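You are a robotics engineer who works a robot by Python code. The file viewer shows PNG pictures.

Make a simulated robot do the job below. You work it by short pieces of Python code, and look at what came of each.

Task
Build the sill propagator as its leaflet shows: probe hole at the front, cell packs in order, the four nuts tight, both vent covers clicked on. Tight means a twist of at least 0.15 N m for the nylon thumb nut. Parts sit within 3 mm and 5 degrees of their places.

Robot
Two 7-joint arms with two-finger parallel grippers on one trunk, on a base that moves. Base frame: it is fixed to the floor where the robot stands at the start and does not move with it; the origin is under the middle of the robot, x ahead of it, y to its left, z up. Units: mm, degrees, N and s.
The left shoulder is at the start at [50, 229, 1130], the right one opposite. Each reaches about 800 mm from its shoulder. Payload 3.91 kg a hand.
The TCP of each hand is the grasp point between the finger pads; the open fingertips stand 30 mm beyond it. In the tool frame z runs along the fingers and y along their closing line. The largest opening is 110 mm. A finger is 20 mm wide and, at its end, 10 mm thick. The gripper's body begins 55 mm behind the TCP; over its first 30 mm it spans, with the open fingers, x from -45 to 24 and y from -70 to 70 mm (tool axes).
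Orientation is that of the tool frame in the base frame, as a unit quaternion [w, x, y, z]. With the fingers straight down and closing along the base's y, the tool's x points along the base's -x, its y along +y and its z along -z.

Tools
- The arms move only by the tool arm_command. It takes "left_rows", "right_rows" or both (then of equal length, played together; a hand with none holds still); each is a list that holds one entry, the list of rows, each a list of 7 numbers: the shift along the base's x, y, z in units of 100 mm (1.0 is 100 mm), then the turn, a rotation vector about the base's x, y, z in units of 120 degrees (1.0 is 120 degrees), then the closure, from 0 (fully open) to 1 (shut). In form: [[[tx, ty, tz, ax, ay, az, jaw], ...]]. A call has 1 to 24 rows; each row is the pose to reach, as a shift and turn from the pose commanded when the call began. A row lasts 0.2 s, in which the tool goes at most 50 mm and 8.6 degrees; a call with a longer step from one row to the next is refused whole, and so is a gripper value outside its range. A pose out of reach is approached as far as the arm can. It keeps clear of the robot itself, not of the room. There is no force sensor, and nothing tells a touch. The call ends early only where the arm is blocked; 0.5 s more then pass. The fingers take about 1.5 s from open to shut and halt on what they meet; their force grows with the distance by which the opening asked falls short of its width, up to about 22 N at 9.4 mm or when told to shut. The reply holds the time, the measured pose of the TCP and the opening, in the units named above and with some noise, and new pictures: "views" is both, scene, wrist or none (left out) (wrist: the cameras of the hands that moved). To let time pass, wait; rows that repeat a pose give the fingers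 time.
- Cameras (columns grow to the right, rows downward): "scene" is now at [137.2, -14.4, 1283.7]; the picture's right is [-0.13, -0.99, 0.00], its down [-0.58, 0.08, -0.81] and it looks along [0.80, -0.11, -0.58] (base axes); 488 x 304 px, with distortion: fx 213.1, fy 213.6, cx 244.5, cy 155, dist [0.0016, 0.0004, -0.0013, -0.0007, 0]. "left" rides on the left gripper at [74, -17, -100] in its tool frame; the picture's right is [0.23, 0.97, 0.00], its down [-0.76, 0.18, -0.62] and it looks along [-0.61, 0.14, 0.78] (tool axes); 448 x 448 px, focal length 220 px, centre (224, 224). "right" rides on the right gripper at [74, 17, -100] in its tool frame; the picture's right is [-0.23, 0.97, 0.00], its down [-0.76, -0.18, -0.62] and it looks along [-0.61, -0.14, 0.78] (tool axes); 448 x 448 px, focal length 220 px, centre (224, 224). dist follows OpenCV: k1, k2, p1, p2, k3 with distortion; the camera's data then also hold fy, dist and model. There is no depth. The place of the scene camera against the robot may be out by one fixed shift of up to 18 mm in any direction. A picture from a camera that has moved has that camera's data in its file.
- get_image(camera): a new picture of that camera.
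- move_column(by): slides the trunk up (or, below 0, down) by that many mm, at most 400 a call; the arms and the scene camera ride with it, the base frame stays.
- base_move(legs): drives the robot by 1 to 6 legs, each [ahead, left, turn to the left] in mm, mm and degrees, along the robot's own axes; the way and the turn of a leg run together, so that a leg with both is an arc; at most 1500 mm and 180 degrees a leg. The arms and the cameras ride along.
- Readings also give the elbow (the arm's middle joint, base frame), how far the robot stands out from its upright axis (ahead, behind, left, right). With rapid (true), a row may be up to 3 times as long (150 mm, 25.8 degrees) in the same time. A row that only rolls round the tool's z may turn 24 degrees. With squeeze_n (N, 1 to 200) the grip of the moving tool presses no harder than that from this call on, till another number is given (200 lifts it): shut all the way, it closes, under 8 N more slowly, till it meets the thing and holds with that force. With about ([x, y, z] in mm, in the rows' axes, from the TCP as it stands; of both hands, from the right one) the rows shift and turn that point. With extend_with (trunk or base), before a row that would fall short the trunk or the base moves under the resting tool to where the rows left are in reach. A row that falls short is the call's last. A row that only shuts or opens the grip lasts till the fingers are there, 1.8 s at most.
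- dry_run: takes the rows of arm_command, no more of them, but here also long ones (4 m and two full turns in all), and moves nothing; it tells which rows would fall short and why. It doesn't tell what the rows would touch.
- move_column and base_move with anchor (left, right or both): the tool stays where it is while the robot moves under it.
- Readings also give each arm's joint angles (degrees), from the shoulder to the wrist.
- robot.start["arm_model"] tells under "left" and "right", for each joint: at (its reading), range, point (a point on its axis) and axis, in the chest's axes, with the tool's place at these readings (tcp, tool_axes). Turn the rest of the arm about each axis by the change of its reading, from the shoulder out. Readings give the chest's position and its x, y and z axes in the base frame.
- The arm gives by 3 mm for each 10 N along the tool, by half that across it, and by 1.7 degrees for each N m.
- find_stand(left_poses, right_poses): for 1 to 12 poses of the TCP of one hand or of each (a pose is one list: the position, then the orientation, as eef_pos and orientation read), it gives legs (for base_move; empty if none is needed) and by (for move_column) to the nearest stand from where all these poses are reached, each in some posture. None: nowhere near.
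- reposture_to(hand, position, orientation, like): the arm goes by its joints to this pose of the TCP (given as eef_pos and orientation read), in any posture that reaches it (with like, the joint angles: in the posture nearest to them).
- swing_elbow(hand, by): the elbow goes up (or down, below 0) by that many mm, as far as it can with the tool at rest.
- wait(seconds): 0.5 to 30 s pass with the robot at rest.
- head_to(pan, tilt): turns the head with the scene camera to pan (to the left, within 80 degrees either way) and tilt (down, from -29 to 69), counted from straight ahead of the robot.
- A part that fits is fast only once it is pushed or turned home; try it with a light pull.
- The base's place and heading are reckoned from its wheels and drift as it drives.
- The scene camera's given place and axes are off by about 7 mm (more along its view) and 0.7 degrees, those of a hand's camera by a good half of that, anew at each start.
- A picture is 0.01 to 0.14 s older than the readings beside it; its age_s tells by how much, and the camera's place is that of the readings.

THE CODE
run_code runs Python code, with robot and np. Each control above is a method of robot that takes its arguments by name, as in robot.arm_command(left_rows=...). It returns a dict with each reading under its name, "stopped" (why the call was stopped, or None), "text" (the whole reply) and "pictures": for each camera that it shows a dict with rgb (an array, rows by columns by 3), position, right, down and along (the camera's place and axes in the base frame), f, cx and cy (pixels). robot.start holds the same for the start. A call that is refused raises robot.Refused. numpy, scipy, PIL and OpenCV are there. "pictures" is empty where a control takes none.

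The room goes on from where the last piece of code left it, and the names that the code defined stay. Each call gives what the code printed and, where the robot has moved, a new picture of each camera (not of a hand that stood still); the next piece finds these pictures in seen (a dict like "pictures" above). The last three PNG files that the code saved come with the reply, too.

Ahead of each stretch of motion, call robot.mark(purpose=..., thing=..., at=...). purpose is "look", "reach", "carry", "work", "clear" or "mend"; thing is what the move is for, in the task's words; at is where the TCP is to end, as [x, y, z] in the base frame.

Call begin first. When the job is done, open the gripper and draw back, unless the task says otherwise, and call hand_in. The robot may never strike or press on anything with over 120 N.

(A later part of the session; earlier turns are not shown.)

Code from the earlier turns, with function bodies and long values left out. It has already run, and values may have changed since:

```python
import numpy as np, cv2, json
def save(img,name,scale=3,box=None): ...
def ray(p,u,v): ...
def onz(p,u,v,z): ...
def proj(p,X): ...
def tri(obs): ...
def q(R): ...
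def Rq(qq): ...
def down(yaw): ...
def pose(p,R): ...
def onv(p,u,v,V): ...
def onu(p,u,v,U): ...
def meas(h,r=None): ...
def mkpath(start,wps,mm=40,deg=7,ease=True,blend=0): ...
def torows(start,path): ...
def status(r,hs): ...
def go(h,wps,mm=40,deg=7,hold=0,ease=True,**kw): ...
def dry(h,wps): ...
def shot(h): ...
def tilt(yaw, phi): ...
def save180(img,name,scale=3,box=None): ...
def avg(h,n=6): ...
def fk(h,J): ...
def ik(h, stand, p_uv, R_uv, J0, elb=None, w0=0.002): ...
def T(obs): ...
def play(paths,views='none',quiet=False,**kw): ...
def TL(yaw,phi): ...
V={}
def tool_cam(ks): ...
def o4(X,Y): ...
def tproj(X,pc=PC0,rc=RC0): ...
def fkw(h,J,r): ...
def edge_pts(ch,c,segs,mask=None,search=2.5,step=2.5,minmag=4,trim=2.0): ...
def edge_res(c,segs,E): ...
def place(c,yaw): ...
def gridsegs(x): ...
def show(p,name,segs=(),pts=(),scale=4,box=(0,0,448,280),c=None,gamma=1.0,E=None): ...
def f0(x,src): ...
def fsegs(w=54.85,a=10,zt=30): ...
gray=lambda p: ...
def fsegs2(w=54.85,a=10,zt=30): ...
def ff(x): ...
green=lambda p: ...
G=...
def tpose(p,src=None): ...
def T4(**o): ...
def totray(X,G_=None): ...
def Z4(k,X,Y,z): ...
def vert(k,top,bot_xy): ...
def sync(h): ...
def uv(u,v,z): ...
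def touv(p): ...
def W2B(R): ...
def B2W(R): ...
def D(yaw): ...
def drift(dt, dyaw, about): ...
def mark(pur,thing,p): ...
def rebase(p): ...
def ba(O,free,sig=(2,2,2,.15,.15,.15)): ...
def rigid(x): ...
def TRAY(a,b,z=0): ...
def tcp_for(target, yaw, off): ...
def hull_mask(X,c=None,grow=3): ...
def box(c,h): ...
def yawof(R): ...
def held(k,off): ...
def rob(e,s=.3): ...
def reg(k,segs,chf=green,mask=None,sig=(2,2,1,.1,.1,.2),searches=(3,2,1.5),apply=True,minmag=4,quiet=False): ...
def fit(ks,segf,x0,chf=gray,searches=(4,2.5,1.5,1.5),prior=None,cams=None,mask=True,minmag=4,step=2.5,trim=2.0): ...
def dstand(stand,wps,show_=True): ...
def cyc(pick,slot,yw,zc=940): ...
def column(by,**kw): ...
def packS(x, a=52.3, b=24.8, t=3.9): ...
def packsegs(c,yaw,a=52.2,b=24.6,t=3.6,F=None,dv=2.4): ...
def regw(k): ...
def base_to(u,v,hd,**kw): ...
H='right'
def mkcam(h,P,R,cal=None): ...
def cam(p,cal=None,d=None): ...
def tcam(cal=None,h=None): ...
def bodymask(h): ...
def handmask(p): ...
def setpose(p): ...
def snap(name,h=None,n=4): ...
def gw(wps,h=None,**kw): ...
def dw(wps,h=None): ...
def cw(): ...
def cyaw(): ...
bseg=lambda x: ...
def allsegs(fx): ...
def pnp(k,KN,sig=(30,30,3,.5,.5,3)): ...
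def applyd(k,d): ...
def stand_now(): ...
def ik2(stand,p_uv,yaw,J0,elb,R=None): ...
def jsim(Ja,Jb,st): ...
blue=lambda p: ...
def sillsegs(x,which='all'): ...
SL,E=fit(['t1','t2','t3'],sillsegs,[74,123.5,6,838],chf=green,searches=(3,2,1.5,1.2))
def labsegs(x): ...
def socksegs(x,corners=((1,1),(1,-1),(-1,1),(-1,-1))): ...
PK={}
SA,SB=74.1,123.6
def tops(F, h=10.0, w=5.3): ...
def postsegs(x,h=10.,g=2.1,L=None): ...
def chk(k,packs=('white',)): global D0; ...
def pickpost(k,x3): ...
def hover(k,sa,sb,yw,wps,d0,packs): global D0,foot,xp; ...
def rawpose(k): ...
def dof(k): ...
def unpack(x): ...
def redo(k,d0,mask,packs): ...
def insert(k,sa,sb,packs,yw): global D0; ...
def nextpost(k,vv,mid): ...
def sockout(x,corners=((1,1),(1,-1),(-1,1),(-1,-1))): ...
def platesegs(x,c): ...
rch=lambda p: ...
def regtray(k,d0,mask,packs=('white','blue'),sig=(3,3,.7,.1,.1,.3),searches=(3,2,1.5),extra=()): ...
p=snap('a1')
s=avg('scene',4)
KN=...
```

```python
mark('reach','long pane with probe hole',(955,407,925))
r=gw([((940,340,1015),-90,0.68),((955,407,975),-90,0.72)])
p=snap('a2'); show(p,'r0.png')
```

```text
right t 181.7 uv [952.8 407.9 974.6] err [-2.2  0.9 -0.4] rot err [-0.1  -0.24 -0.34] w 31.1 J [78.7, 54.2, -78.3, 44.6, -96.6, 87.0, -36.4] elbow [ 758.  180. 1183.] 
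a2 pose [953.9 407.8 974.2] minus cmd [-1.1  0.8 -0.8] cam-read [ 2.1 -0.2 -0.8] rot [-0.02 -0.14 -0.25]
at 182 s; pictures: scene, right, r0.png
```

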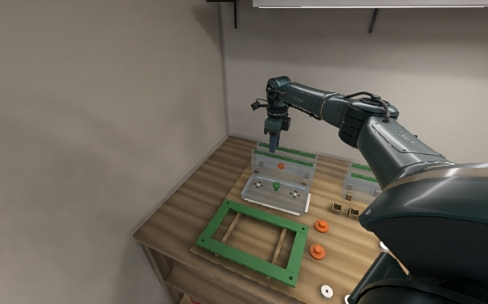

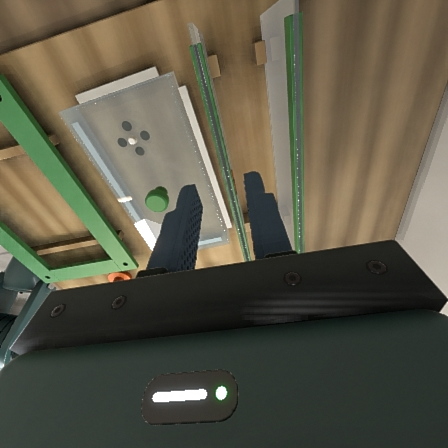

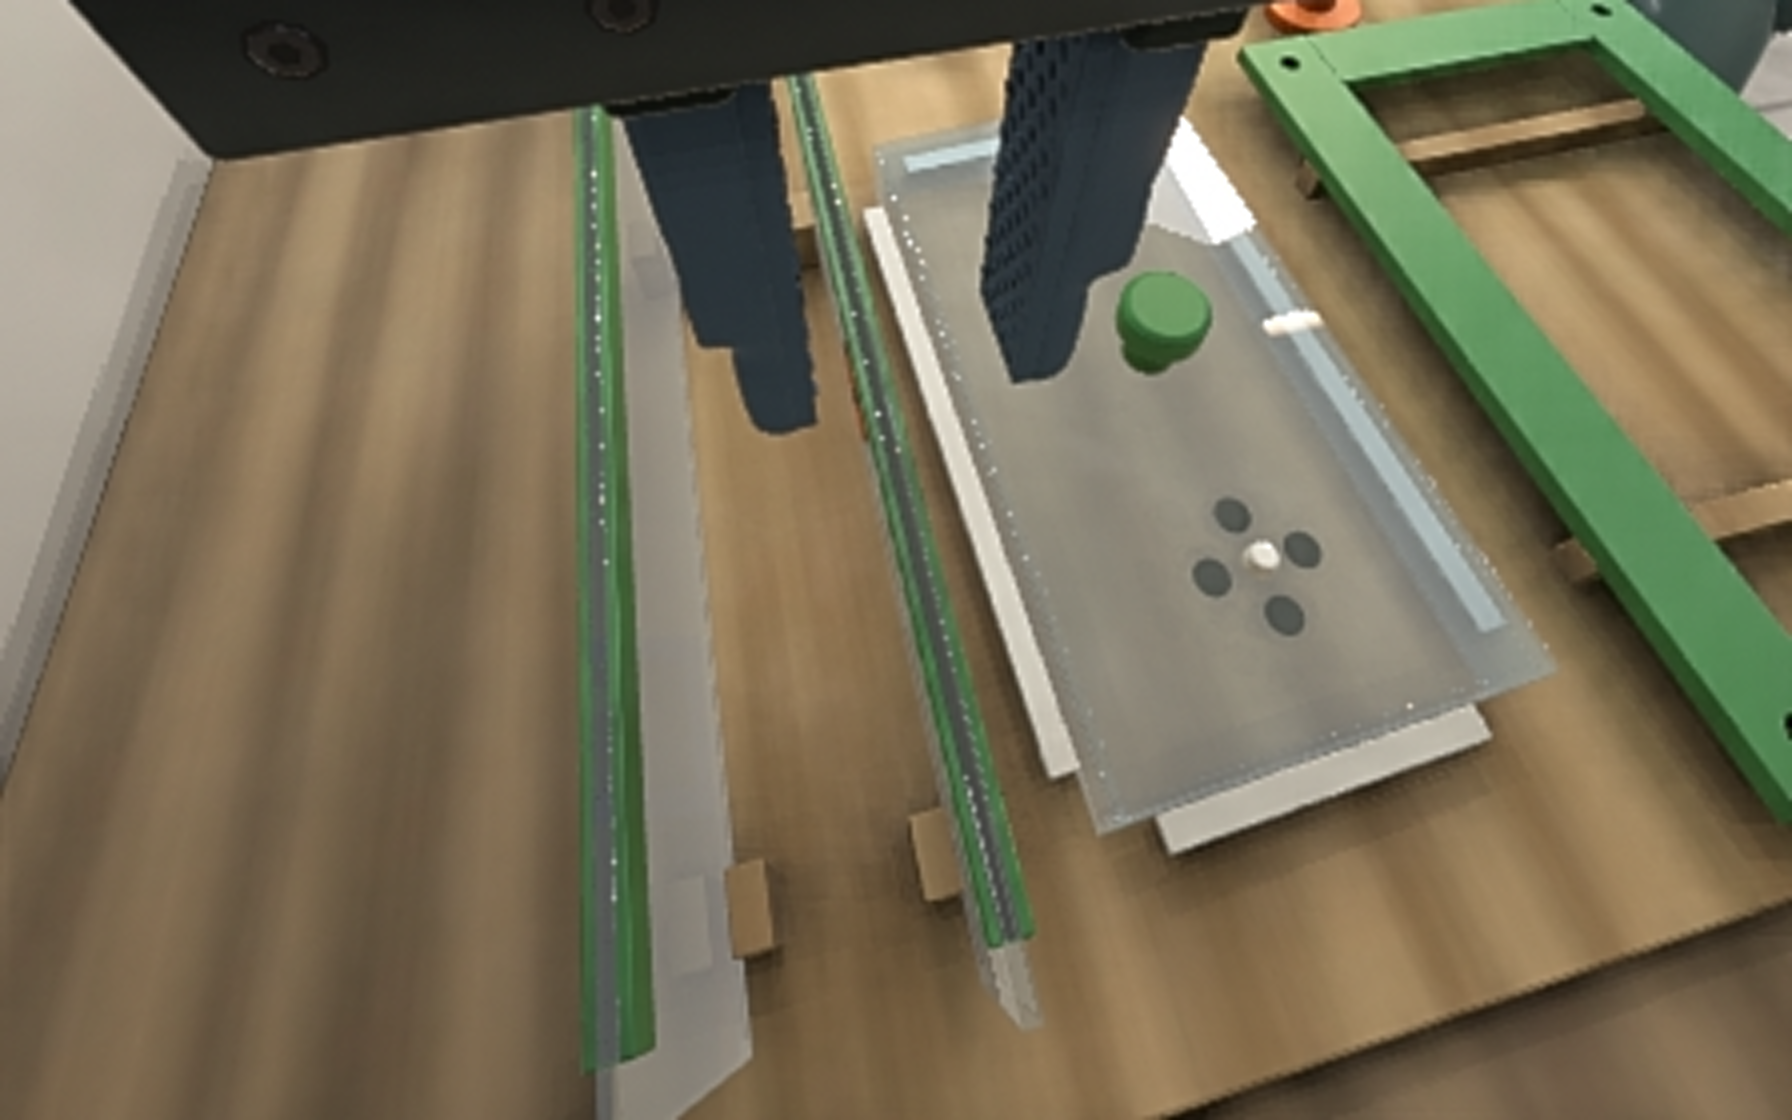

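```python
c=cam(V['a2']); print(c['position'])
for z in (912,914,916):
    print(z,[Z4('a2',*a,z) for a in [(988,946),(1034,936),(1022,1028),(1043,1024),(790,80),(810,75)]])
    print('  back',[Z4('a2',*a,z) for a in [(583,1073),(632,1062),(576,110),(603,108)]])
print('bottom',Z4('a2',980,975,808),Z4('a2',752,1055,808))
show(V['a2'],'r1.png',scale=12,box=(160,0,240,90))
show(V['a2'],'r0.png',scale=12,box=(250,0,330,90))
```

```text
[ 971.86840481  480.11166233 1072.22574663]
912 [array([960.1, 485.2, 912. ]), array([953.4, 485.6, 912. ]), array([958.1, 494.4, 912. ]), array([955.2, 494.7, 912. ]), array([959.5, 301.4, 912. ]), array([954. , 300.7, 912. ])]
  back [array([1015.7,  485.4,  912. ]), array([1009.4,  485.8,  912. ]), array([1015.3,  300. ,  912. ]), array([1008.5,  300.8,  912. ])]
914 [array([960.2, 485.1, 914. ]), array([953.7, 485.5, 914. ]), array([958.3, 494.2, 914. ]), array([955.4, 494.5, 914. ]), array([959.6, 303.6, 914. ]), array([954.2, 302.9, 914. ])]
  back [array([1015.2,  485.4,  914. ]), array([1008.9,  485.8,  914. ]), array([1014.8,  302.2,  914. ]), array([1008. ,  303.1,  914. ])]
916 [array([960.4, 485. , 916. ]), array([953.9, 485.5, 916. ]), array([958.5, 494. , 916. ]), array([955.7, 494.3, 916. ]), array([959.8, 305.9, 916. ]), array([954.4, 305.2, 916. ])]
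  back [array([1014.6,  485.3,  916. ]), array([1008.5,  485.7,  916. ]), array([1014.2,  304.5,  916. ]), array([1007.6,  305.3,  916. ])]
bottom [955.7 492.9 808. ] [1008.1  494.4  808. ]
at 182 s; pictures: r1.png, r0.png
```

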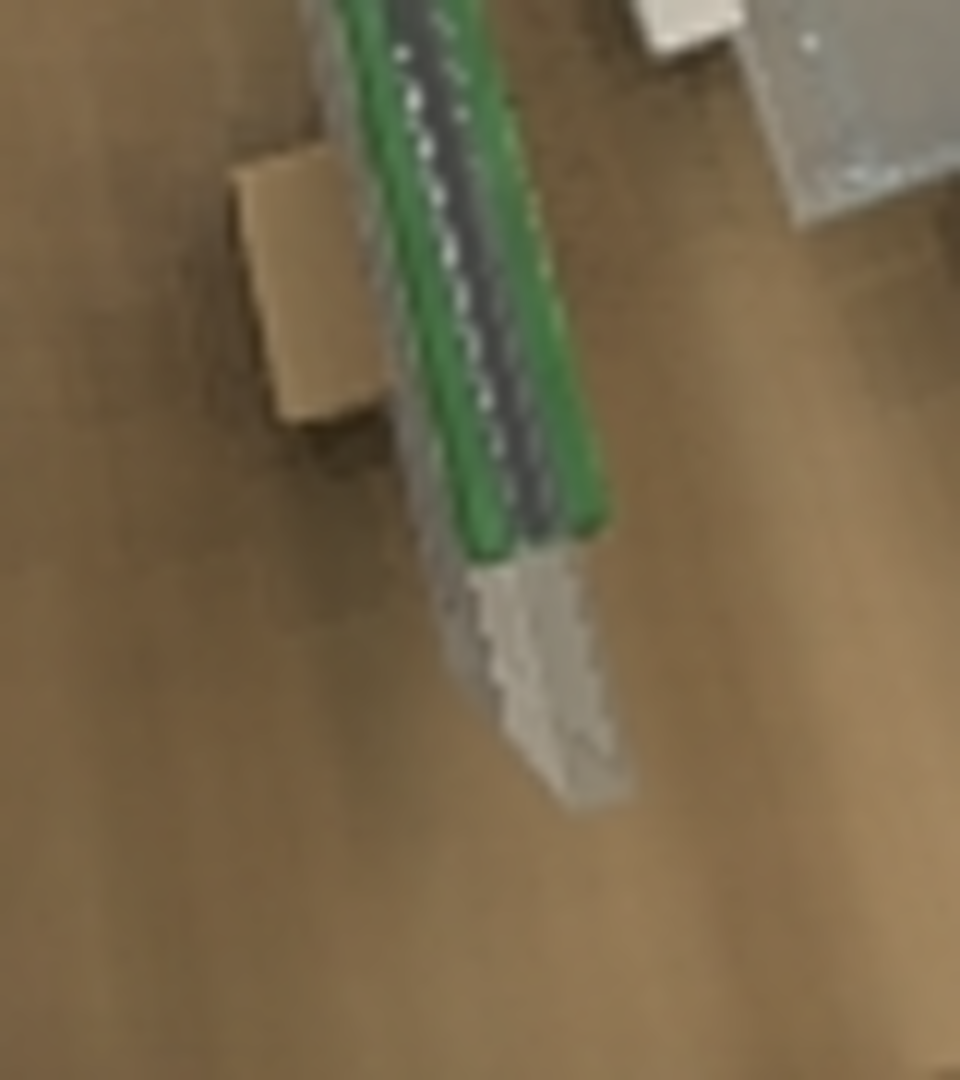

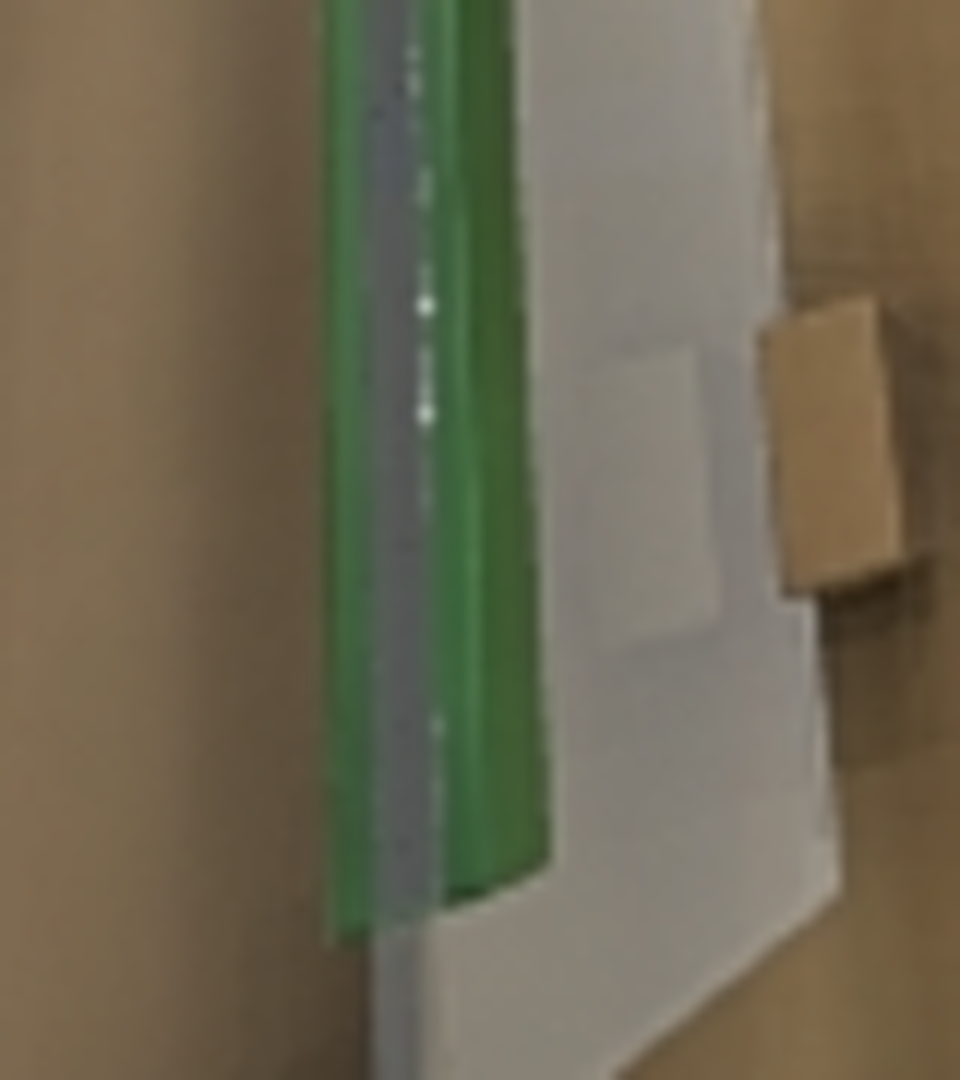

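```python
r=gw([((956.3,407.5,945),-90),((956.3,407.5,925),-90)],mm=20)
r=gw([(cw(),cyaw(),1.0)],ease=False)
p=snap('a3'); show(p,'r1.png')
mark('carry','long pane with probe hole',TRAY(-SA,33,957))
r=gw([((956.3,407.5,965),-90)],mm=20)
p=snap('a4'); show(p,'r0.png')
```

```text
right t 183.1 uv [955.5 407.4 924.2] err [-0.8 -0.1 -0.8] rot err [-0.01 -0.16 -0.34] w 31.1 J [73.6, 51.3, -78.3, 39.3, -95.7, 81.3, -38.8] elbow [ 754.  188. 1161.] 
right t 184.3 uv [955.4 407.4 924.1] err [-0.9 -0.1 -0.9] rot err [-0.09 -0.08 -0.26] w 6.6 J [73.6, 51.3, -78.3, 39.3, -95.7, 81.3, -38.9] elbow [ 754.  188. 1161.] 
a3 pose [955.5 407.8 924. ] minus cmd [-0.8  0.3 -1. ] cam-read [ 0.2  0.7 -0.2] rot [-0.07 -0.16 -0.4 ]
right t 185.9 uv [957.1 407.7 964. ] err [ 0.8  0.2 -1. ] rot err [ 0.    0.   -0.26] w 6.6 J [77.6, 53.2, -78.1, 42.2, -96.4, 85.8, -37.9] elbow [ 754.  183. 1179.] 
a4 pose [956.8 407.1 963.7] minus cmd [ 0.5 -0.4 -1.3] cam-read [-0.6 -1.4 -0.6] rot [ 0.07 -0.01 -0.2 ]
at 186 s; pictures: scene, right, r1.png, r0.png
```

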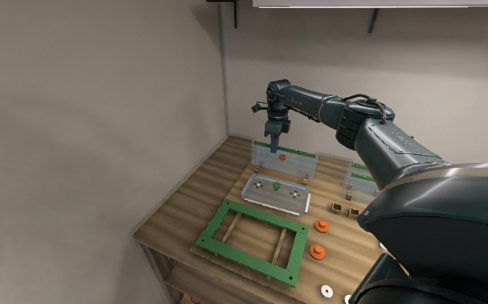

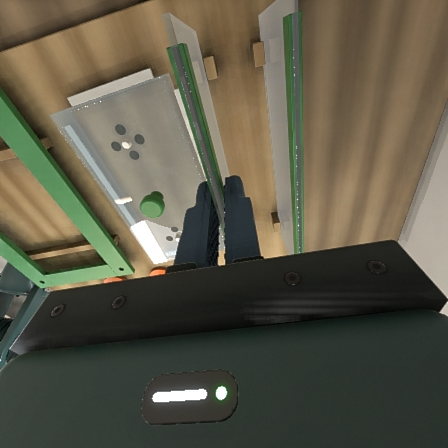

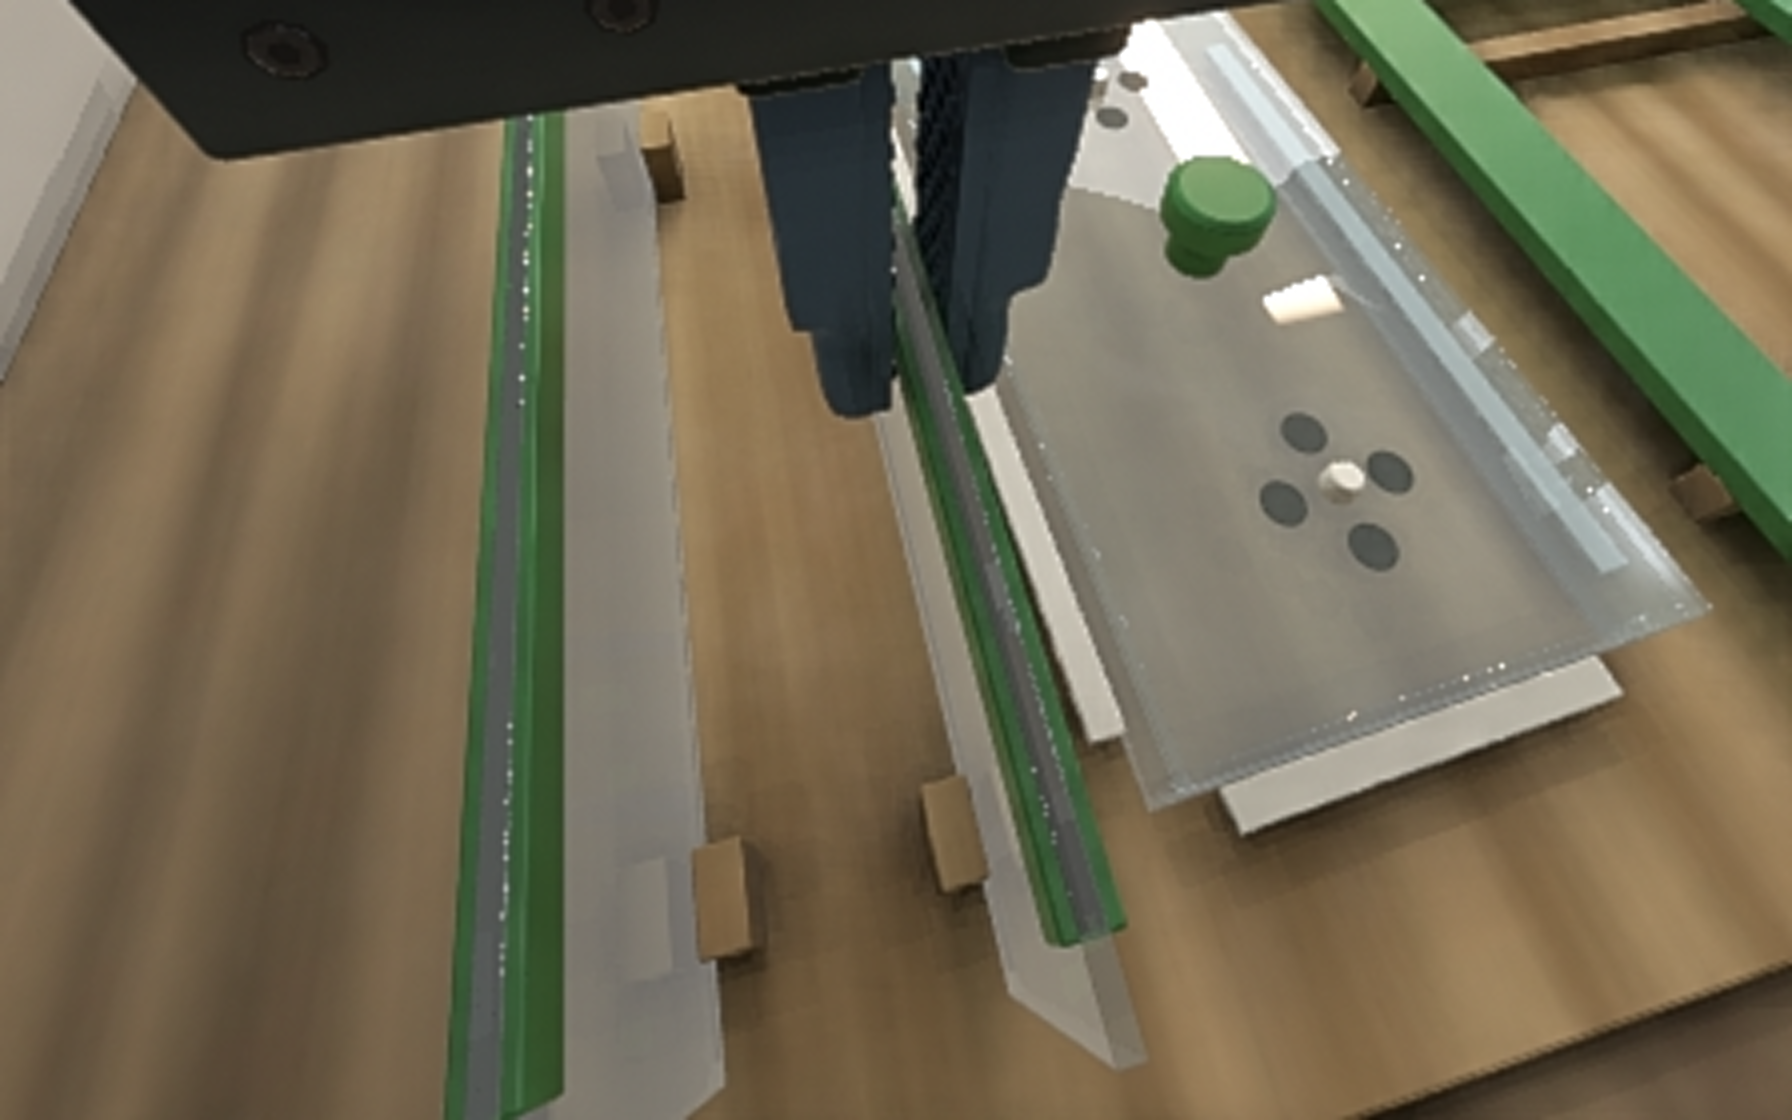

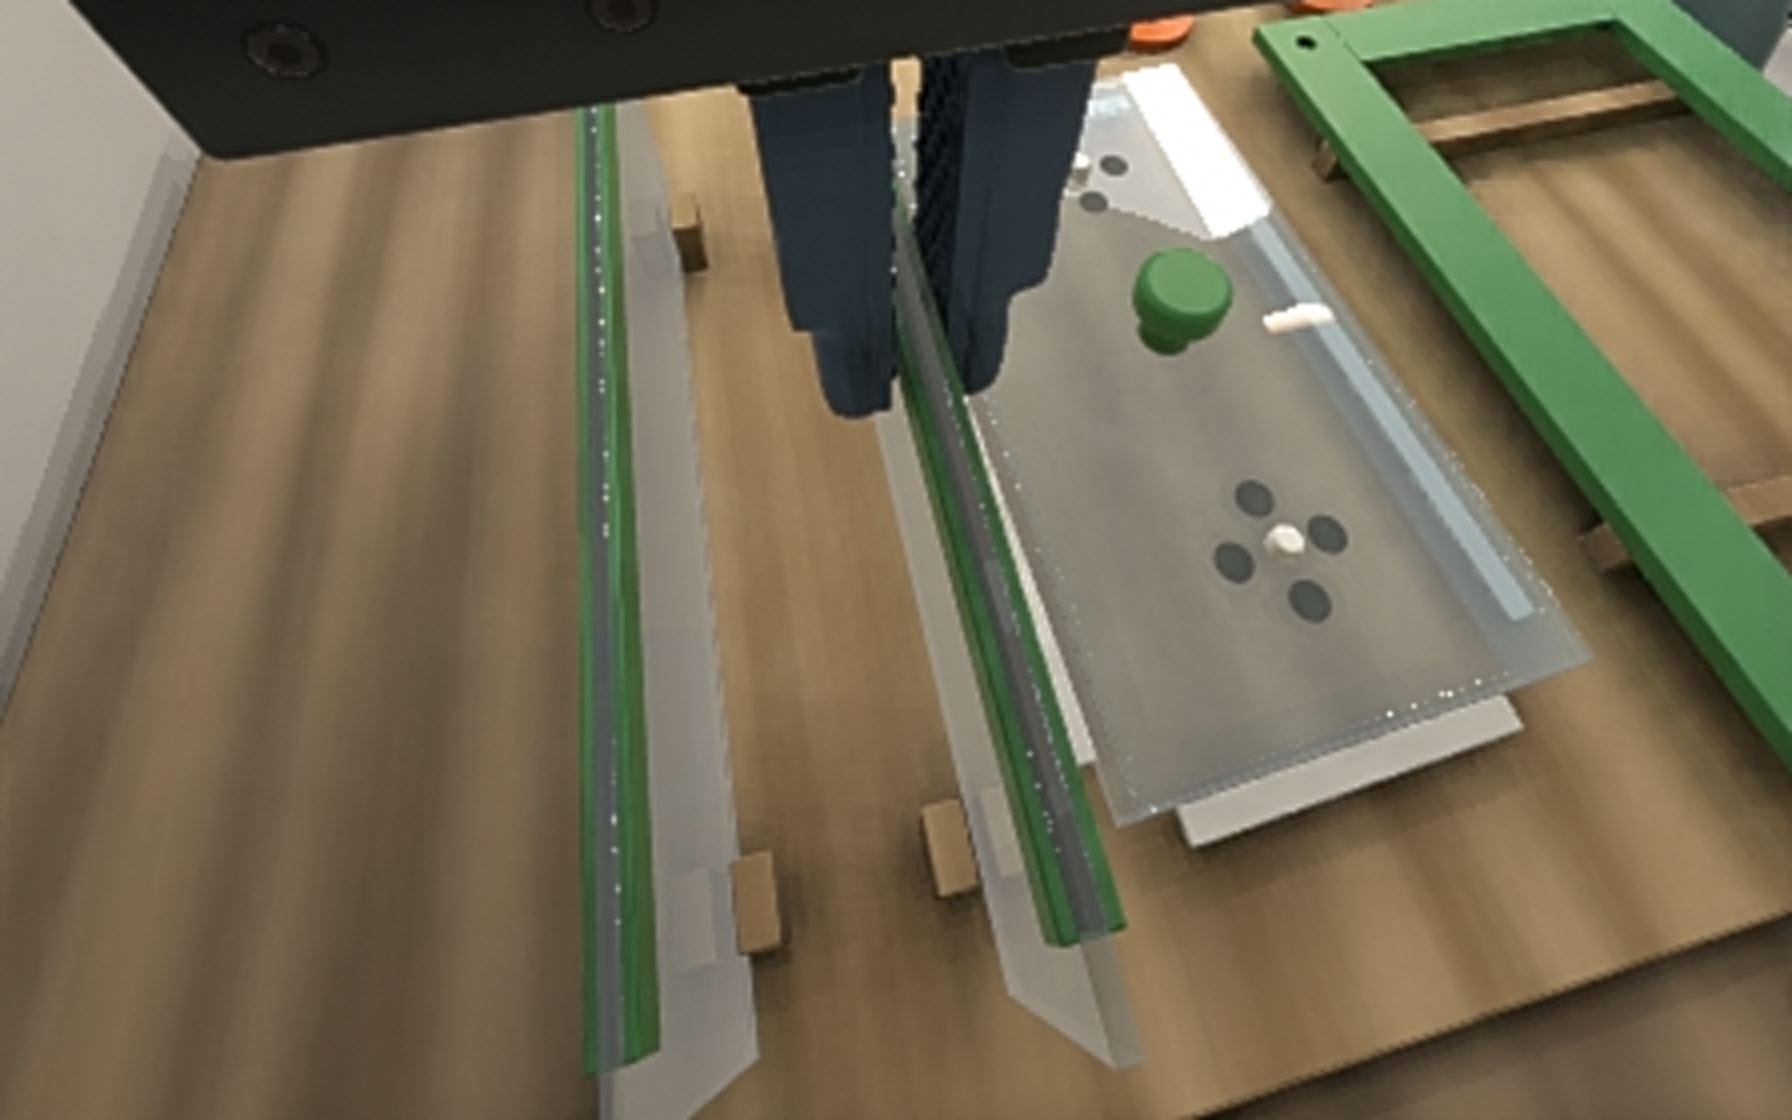

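```python
def gch(p):
    a=p['rgb'].astype(float); return a[...,1]-0.5*(a[...,0]+a[...,2])
def bch(p):
    a=p['rgb'].astype(float); return a[...,2]-a[...,0]
# back pane: x=(u,vend,ztop,yaw,lean,halfwidth,striph)
def bp(x):
    F=rigid([x[0],x[1],x[2],0,x[4],x[3]]); w=x[5]; h=x[6]
    return [(F(w,-12,0),F(w,-170,0),F(0,-50,0)),(F(-w,-12,-h),F(-w,-170,-h),F(0,-50,0))]
x,E=fit(['a2','a3','a4'],bp,[1011.5,494.3,913,0,0,3.5,12],chf=gch,prior=[5,.01,5,2,.01,.3,3],minmag=3)
for k in('a2','a3','a4'):
    print(k,V[k]['P'].round(1),cam(V[k])['position'].round(1),[Z4(k,*a,807.5) for a in {'a2':[(752,1055)],'a3':[(724,1084),(1009,992)],'a4':[(759,1056)]}[k]])
tc=tcam()
def TZ(X,Y,z): return onz(tc,*o4(X,Y),z).round(2)
for z in(9,11,13): print(z,TZ(1115,1068,z),TZ(1145,1059,z),TZ(1060,947,z),TZ(1127,926,z))
for z in(114,116.5,119): print(z,TZ(1009,992,z),TZ(876,425,z))
print(T4(a2=(1262,555),a3=(1347,478),a4=(1287,539)))
```

```text
fit [1012.05  494.3   911.87   -0.09    0.      3.8     9.04] n 494 med 0.146
a2 [953.9 407.8 974.2] [ 971.9  480.1 1072.2] [array([1008.2,  494.4,  807.5])]
a3 [955.5 407.8 924. ] [ 973.7  480.1 1022. ] [array([1008.5,  494. ,  807.5]), array([956.2, 493.9, 807.5])]
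a4 [956.8 407.1 963.7] [ 974.9  479.2 1061.8] [array([1007.8,  493.9,  807.5])]
9 [86.2   1.27  9.  ] [86.25 -1.53  9.  ] [77.29  3.22  9.  ] [77.25 -3.51  9.  ]
11 [86.45  0.96 11.  ] [86.51 -1.9  11.  ] [77.39  2.94 11.  ] [77.35 -3.91 11.  ]
13 [86.71  0.65 13.  ] [86.77 -2.26 13.  ] [77.48  2.67 13.  ] [77.44 -4.31 13.  ]
114 [ 86.08  -0.06 114.  ] [-28.22   0.11 114.  ]
116.5 [ 86.25  -0.27 116.5 ] [-29.41  -0.1  116.5 ]
119 [ 86.41  -0.48 119.  ] [-30.59  -0.31 119.  ]
(array([861.7, 428.1, 838.3]), [0.3, 0.5, 0.5])
at 186 s; pictures: none, as the robot has not moved
```

```python
def wray(p,x,y):
    o,d=ray(p,x,y); o2=touv(o); return o2,touv(o+d*100)-o2
def nearv(p,x,y,uvp):
    o,d=wray(p,x,y); t=((np.array(uvp)-o[:2])@d[:2])/(d[:2]@d[:2]); return (o+d*t).round(1)
print('wrist top',nearv(s,1165/3,203/3,(878,151)))
print('scene cam',touv(s['position']))
for x,y in[(775,20),(1100,17),(1460,12),(760,15)]:
    o,d=wray(s,x/3,y/3); print([(o+d*(u-o[0])/d[0]).round(0) for u in(900,950,1000)])
for x,y in[(1110,97),(1125,22),(706,82),(703,5)]:
    o,d=wray(s,x/3,y/3); print([(o+d*(u-o[0])/d[0]).round(0) for u in(1100,1184)])
print(robot.start['arm_model']['right'])
p_,R_,pts=fk(H,V['a4']['J']); print(p_,pts.round(0))
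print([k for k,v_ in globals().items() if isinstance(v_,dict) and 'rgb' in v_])
```

```text
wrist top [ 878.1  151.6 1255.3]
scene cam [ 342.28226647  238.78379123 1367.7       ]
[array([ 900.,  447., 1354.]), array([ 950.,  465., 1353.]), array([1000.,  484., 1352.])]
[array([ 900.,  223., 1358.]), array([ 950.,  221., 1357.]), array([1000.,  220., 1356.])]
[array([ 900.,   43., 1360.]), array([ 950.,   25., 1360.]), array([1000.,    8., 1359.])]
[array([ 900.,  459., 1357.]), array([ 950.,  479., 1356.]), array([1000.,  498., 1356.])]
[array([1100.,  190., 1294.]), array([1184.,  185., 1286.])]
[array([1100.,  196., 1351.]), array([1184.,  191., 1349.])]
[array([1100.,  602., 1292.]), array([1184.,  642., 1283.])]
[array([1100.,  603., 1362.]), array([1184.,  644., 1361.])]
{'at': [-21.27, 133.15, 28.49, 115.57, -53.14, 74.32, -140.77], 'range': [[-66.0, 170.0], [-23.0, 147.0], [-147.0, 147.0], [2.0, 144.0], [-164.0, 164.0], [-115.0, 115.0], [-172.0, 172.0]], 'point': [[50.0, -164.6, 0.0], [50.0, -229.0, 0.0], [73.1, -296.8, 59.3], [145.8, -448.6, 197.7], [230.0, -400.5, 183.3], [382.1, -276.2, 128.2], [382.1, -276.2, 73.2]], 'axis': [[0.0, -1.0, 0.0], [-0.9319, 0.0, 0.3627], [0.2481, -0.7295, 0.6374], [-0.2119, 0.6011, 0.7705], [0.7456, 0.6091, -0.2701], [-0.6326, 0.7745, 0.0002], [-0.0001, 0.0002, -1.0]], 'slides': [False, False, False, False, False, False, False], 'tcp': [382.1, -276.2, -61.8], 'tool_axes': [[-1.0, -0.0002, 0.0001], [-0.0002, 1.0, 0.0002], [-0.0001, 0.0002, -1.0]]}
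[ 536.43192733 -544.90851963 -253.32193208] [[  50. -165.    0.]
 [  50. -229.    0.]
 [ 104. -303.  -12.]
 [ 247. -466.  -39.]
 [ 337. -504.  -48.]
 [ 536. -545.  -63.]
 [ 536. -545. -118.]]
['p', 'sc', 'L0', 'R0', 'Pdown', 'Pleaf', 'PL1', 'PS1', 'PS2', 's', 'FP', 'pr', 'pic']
at 186 s; pictures: none, as the robot has not moved
```

```python
tg=TRAY(-SA+1.3,32.8,1092); print(tg)
wps=[((925,385,1030),-90),((880,250,1080),-90),((860,0,1094),-89.5),(tg,-90+G[3])]
if dw(wps):
    r=gw(wps,mm=40)
    p=snap('a5'); show(p,'r0.png')
```

```text
[ 855.03307458 -284.76576334 1092.        ]
every row is in reach
right t 190.7 uv [ 855.4 -284.9 1092.2] err [ 0.4 -0.1  0.2] rot err [ 0.23 -0.26 -0.36] w 6.6 J [81.7, 133.8, -79.3, 50.7, -88.3, 97.2, -109.3] elbow [ 579. -169. 1243.] 
a5 pose [ 856.  -284.8 1092.3] minus cmd [0.9 0.  0.3] cam-read [1.1 0.2 0.1] rot [ 0.24 -0.16 -0.43]
at 191 s; pictures: scene, right, r0.png
```

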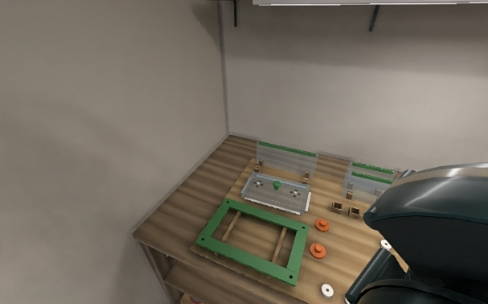

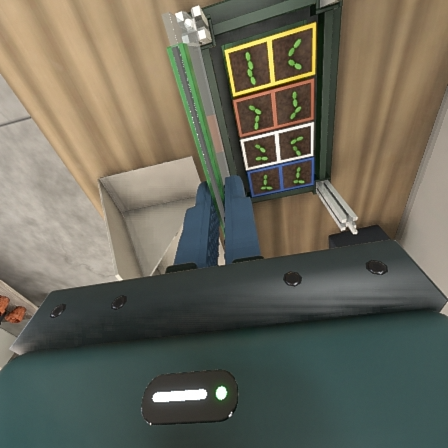

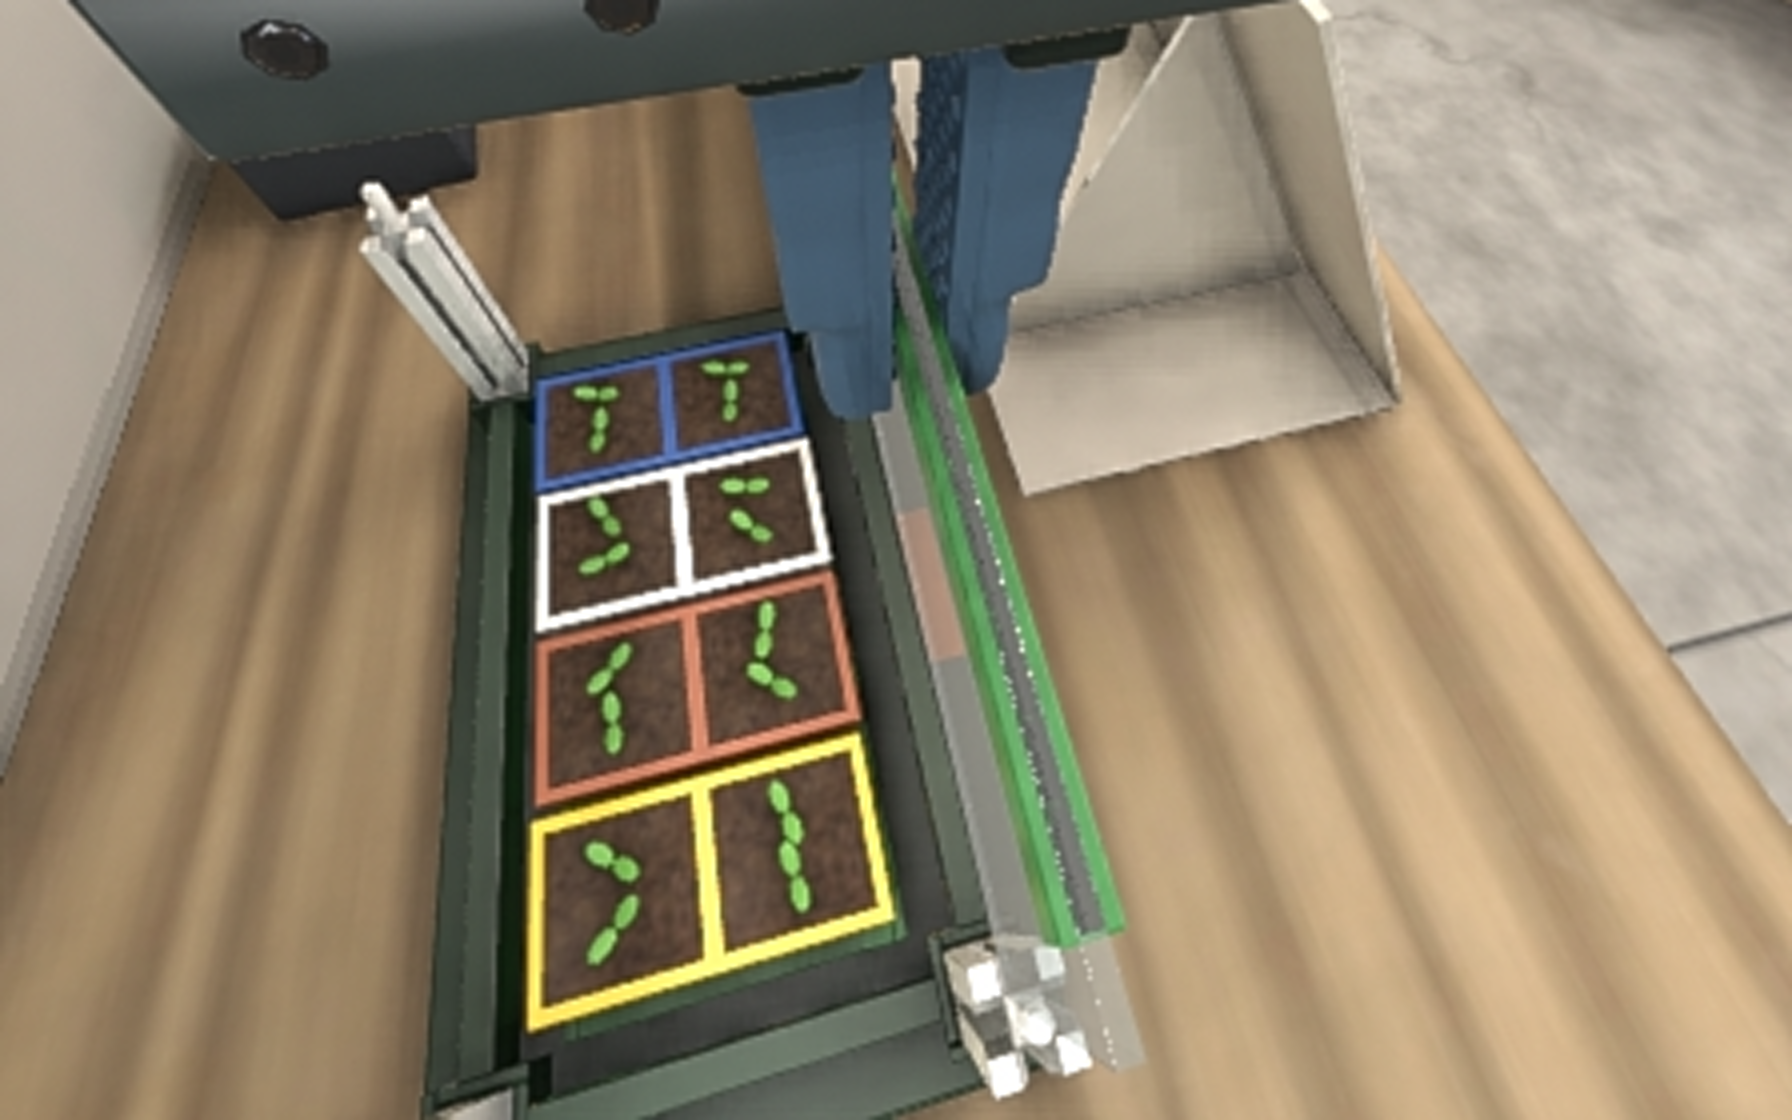

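```python
print(PK.keys())
def panemask(xe=86.3,L=238.2,zt=8.3,zb=116.5):
    return hull_mask(np.vstack([box([xe-L/2,-1,(zt+zb)/2],[L/2,2,(zb-zt)/2]),box([xe-L/2,0,zt+6],[L/2-9,4,6])]),tcam(),2)
mpane=panemask()
def allsegs(): return sum([packsegs(PK[n][:3],PK[n][3]) for n in PK],[])+sillsegs(SL)+sum([tops(place(TRAY(a*SA,b*SB,945.8),G[3]),10.28,5.67) for a in(1,-1) for b in(1,-1)],[])
show(V['a5'],'r0.png',allsegs())
```

```text
dict_keys(['yellow', 'terra', 'white', 'blue'])
at 191 s; pictures: r0.png
```

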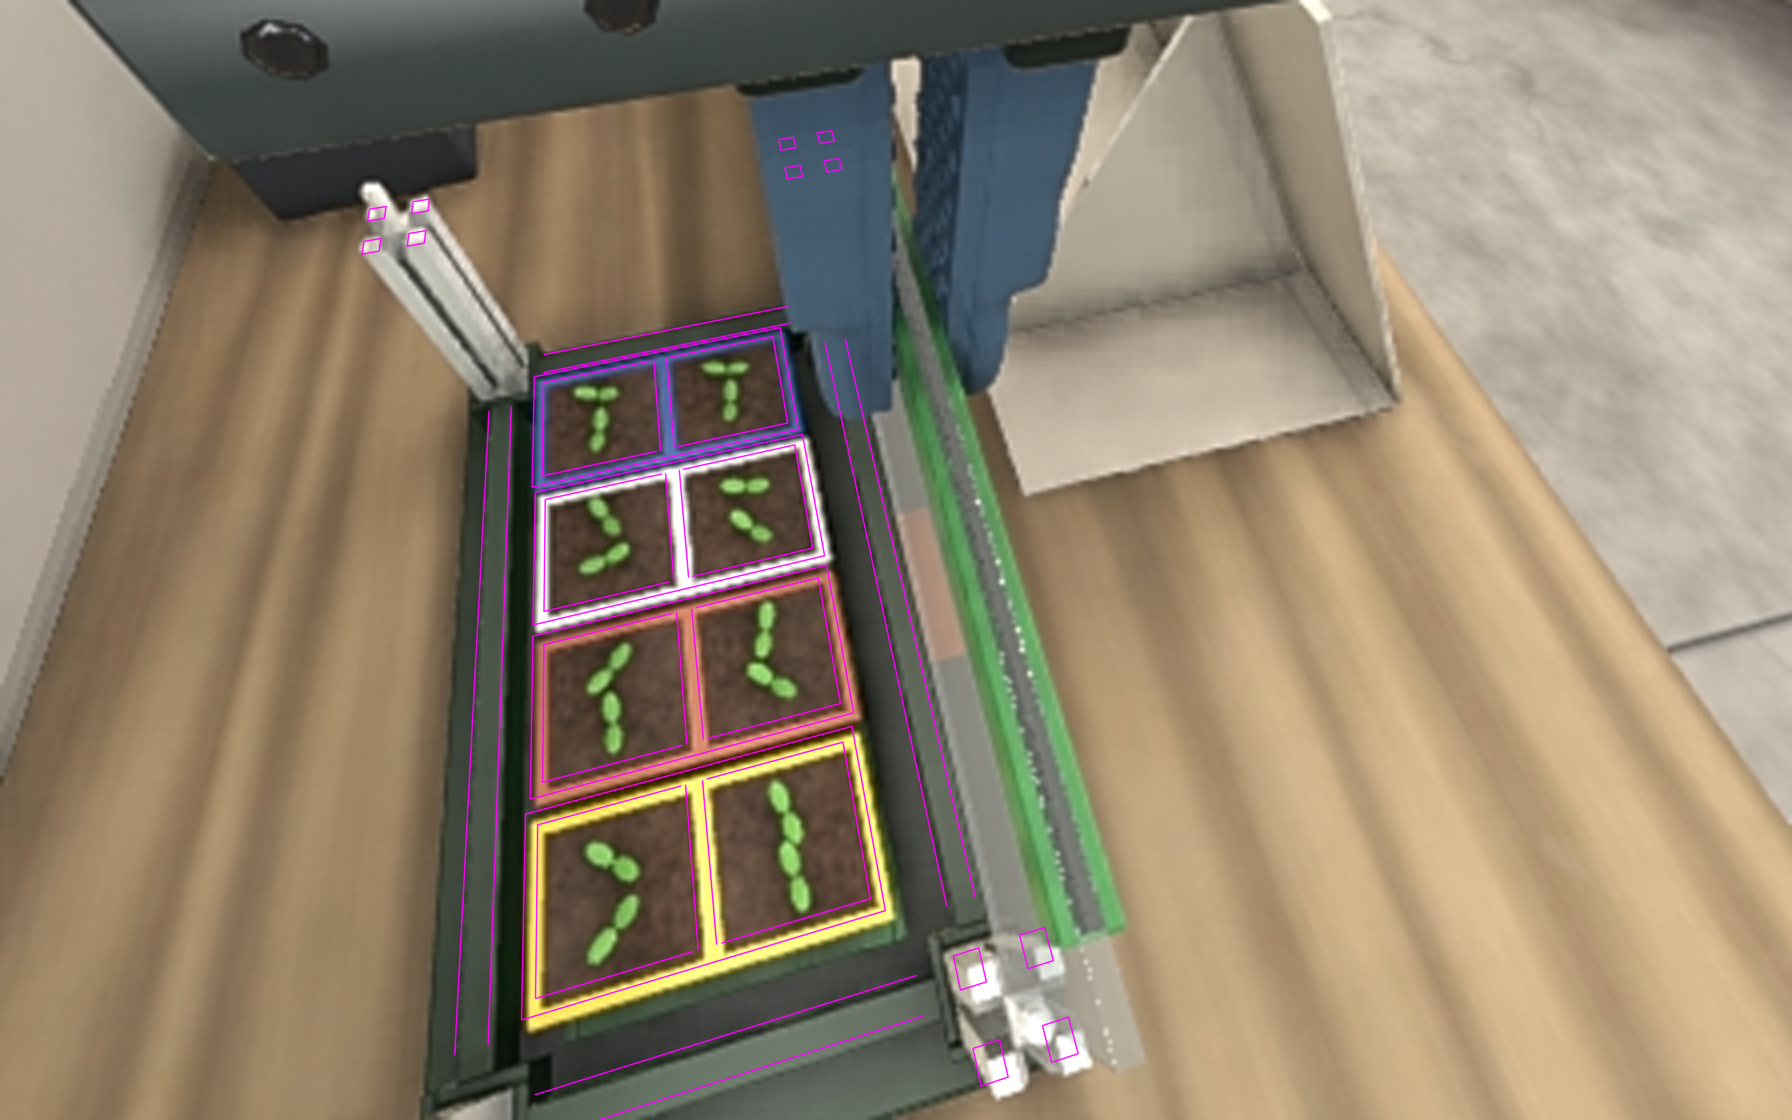

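```python
ALL=('yellow','terra','white','blue')
dd=redo('a5',[0.8,-1.8,0.5],mpane,ALL)
def posttop(k,a,b,d0=(0,0),mask=None,z=945.8):
    P0=TRAY(a*SA+d0[0],b*SB+d0[1],z)
    m=handmask(V[k]) if mask is None else handmask(V[k])|mask
    x,E=fit([k],lambda x:tops(place([x[0],x[1],z],x[2]),10.28,5.67),[P0[0],P0[1],G[3]],chf=gray,searches=(2,1.5,1),prior=[3,3,1],mask=m,step=1.2,trim=1.0)
    print('post',a,b,totray([x[0],x[1],z]),round(x[2],1)); return x
xf=posttop('a5',-1,1,(-1,1))
xb=posttop('a5',1,-1)
def panesegs(k,xe=86.3,L=238.2,zt=8.3,zb=116.5,yb=-1.8):
    H_=lambda *o:held(k,o)
    return [(H_(xe,s*1.5,zt),H_(xe,yb+s*1.5,zb)) for s in(1,-1)]+[(H_(xe,yb+1.5,zb),H_(xe-L,yb+1.5,zb)),(H_(xe,yb+1.5,zb),H_(xe,yb-1.5,zb))]
show(V['a5'],'r0.png',allsegs())
show(V['a5'],'r1.png',tops(place([xf[0],xf[1],945.8],xf[2]),10.28,5.67)+panesegs('a5'),scale=16,box=(155,0,225,60))
print('corner',totray(held('a5',[86.3,-1.8,116.5])),'far',totray(held('a5',[86.3-238.2,-1.5,116.5])))
```

```text
regtray [ 2.02 -2.93 -0.38  0.16  0.07 -0.18] [228, 190, 161, 119, 254, 8] med 0.14 pose [ 858.  -287.7 1091.9] minus cmd [ 2.9 -2.9 -0.1] yaw -89.87 tilt [0.09 0.4 ]
fit [ 852.54 -194.03    0.69] n 85 med 0.17
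post -1 1 [-74.1 123.6 945.8] 0.7
fit [1005.19 -442.05    1.14] n 24 med 0.187
post 1 -1 [  75.3 -126.4  945.8] 1.1
corner [-70.6 117.  976. ] far [ -72.8 -121.2  974.3]
at 191 s; pictures: r0.png, r1.png
```

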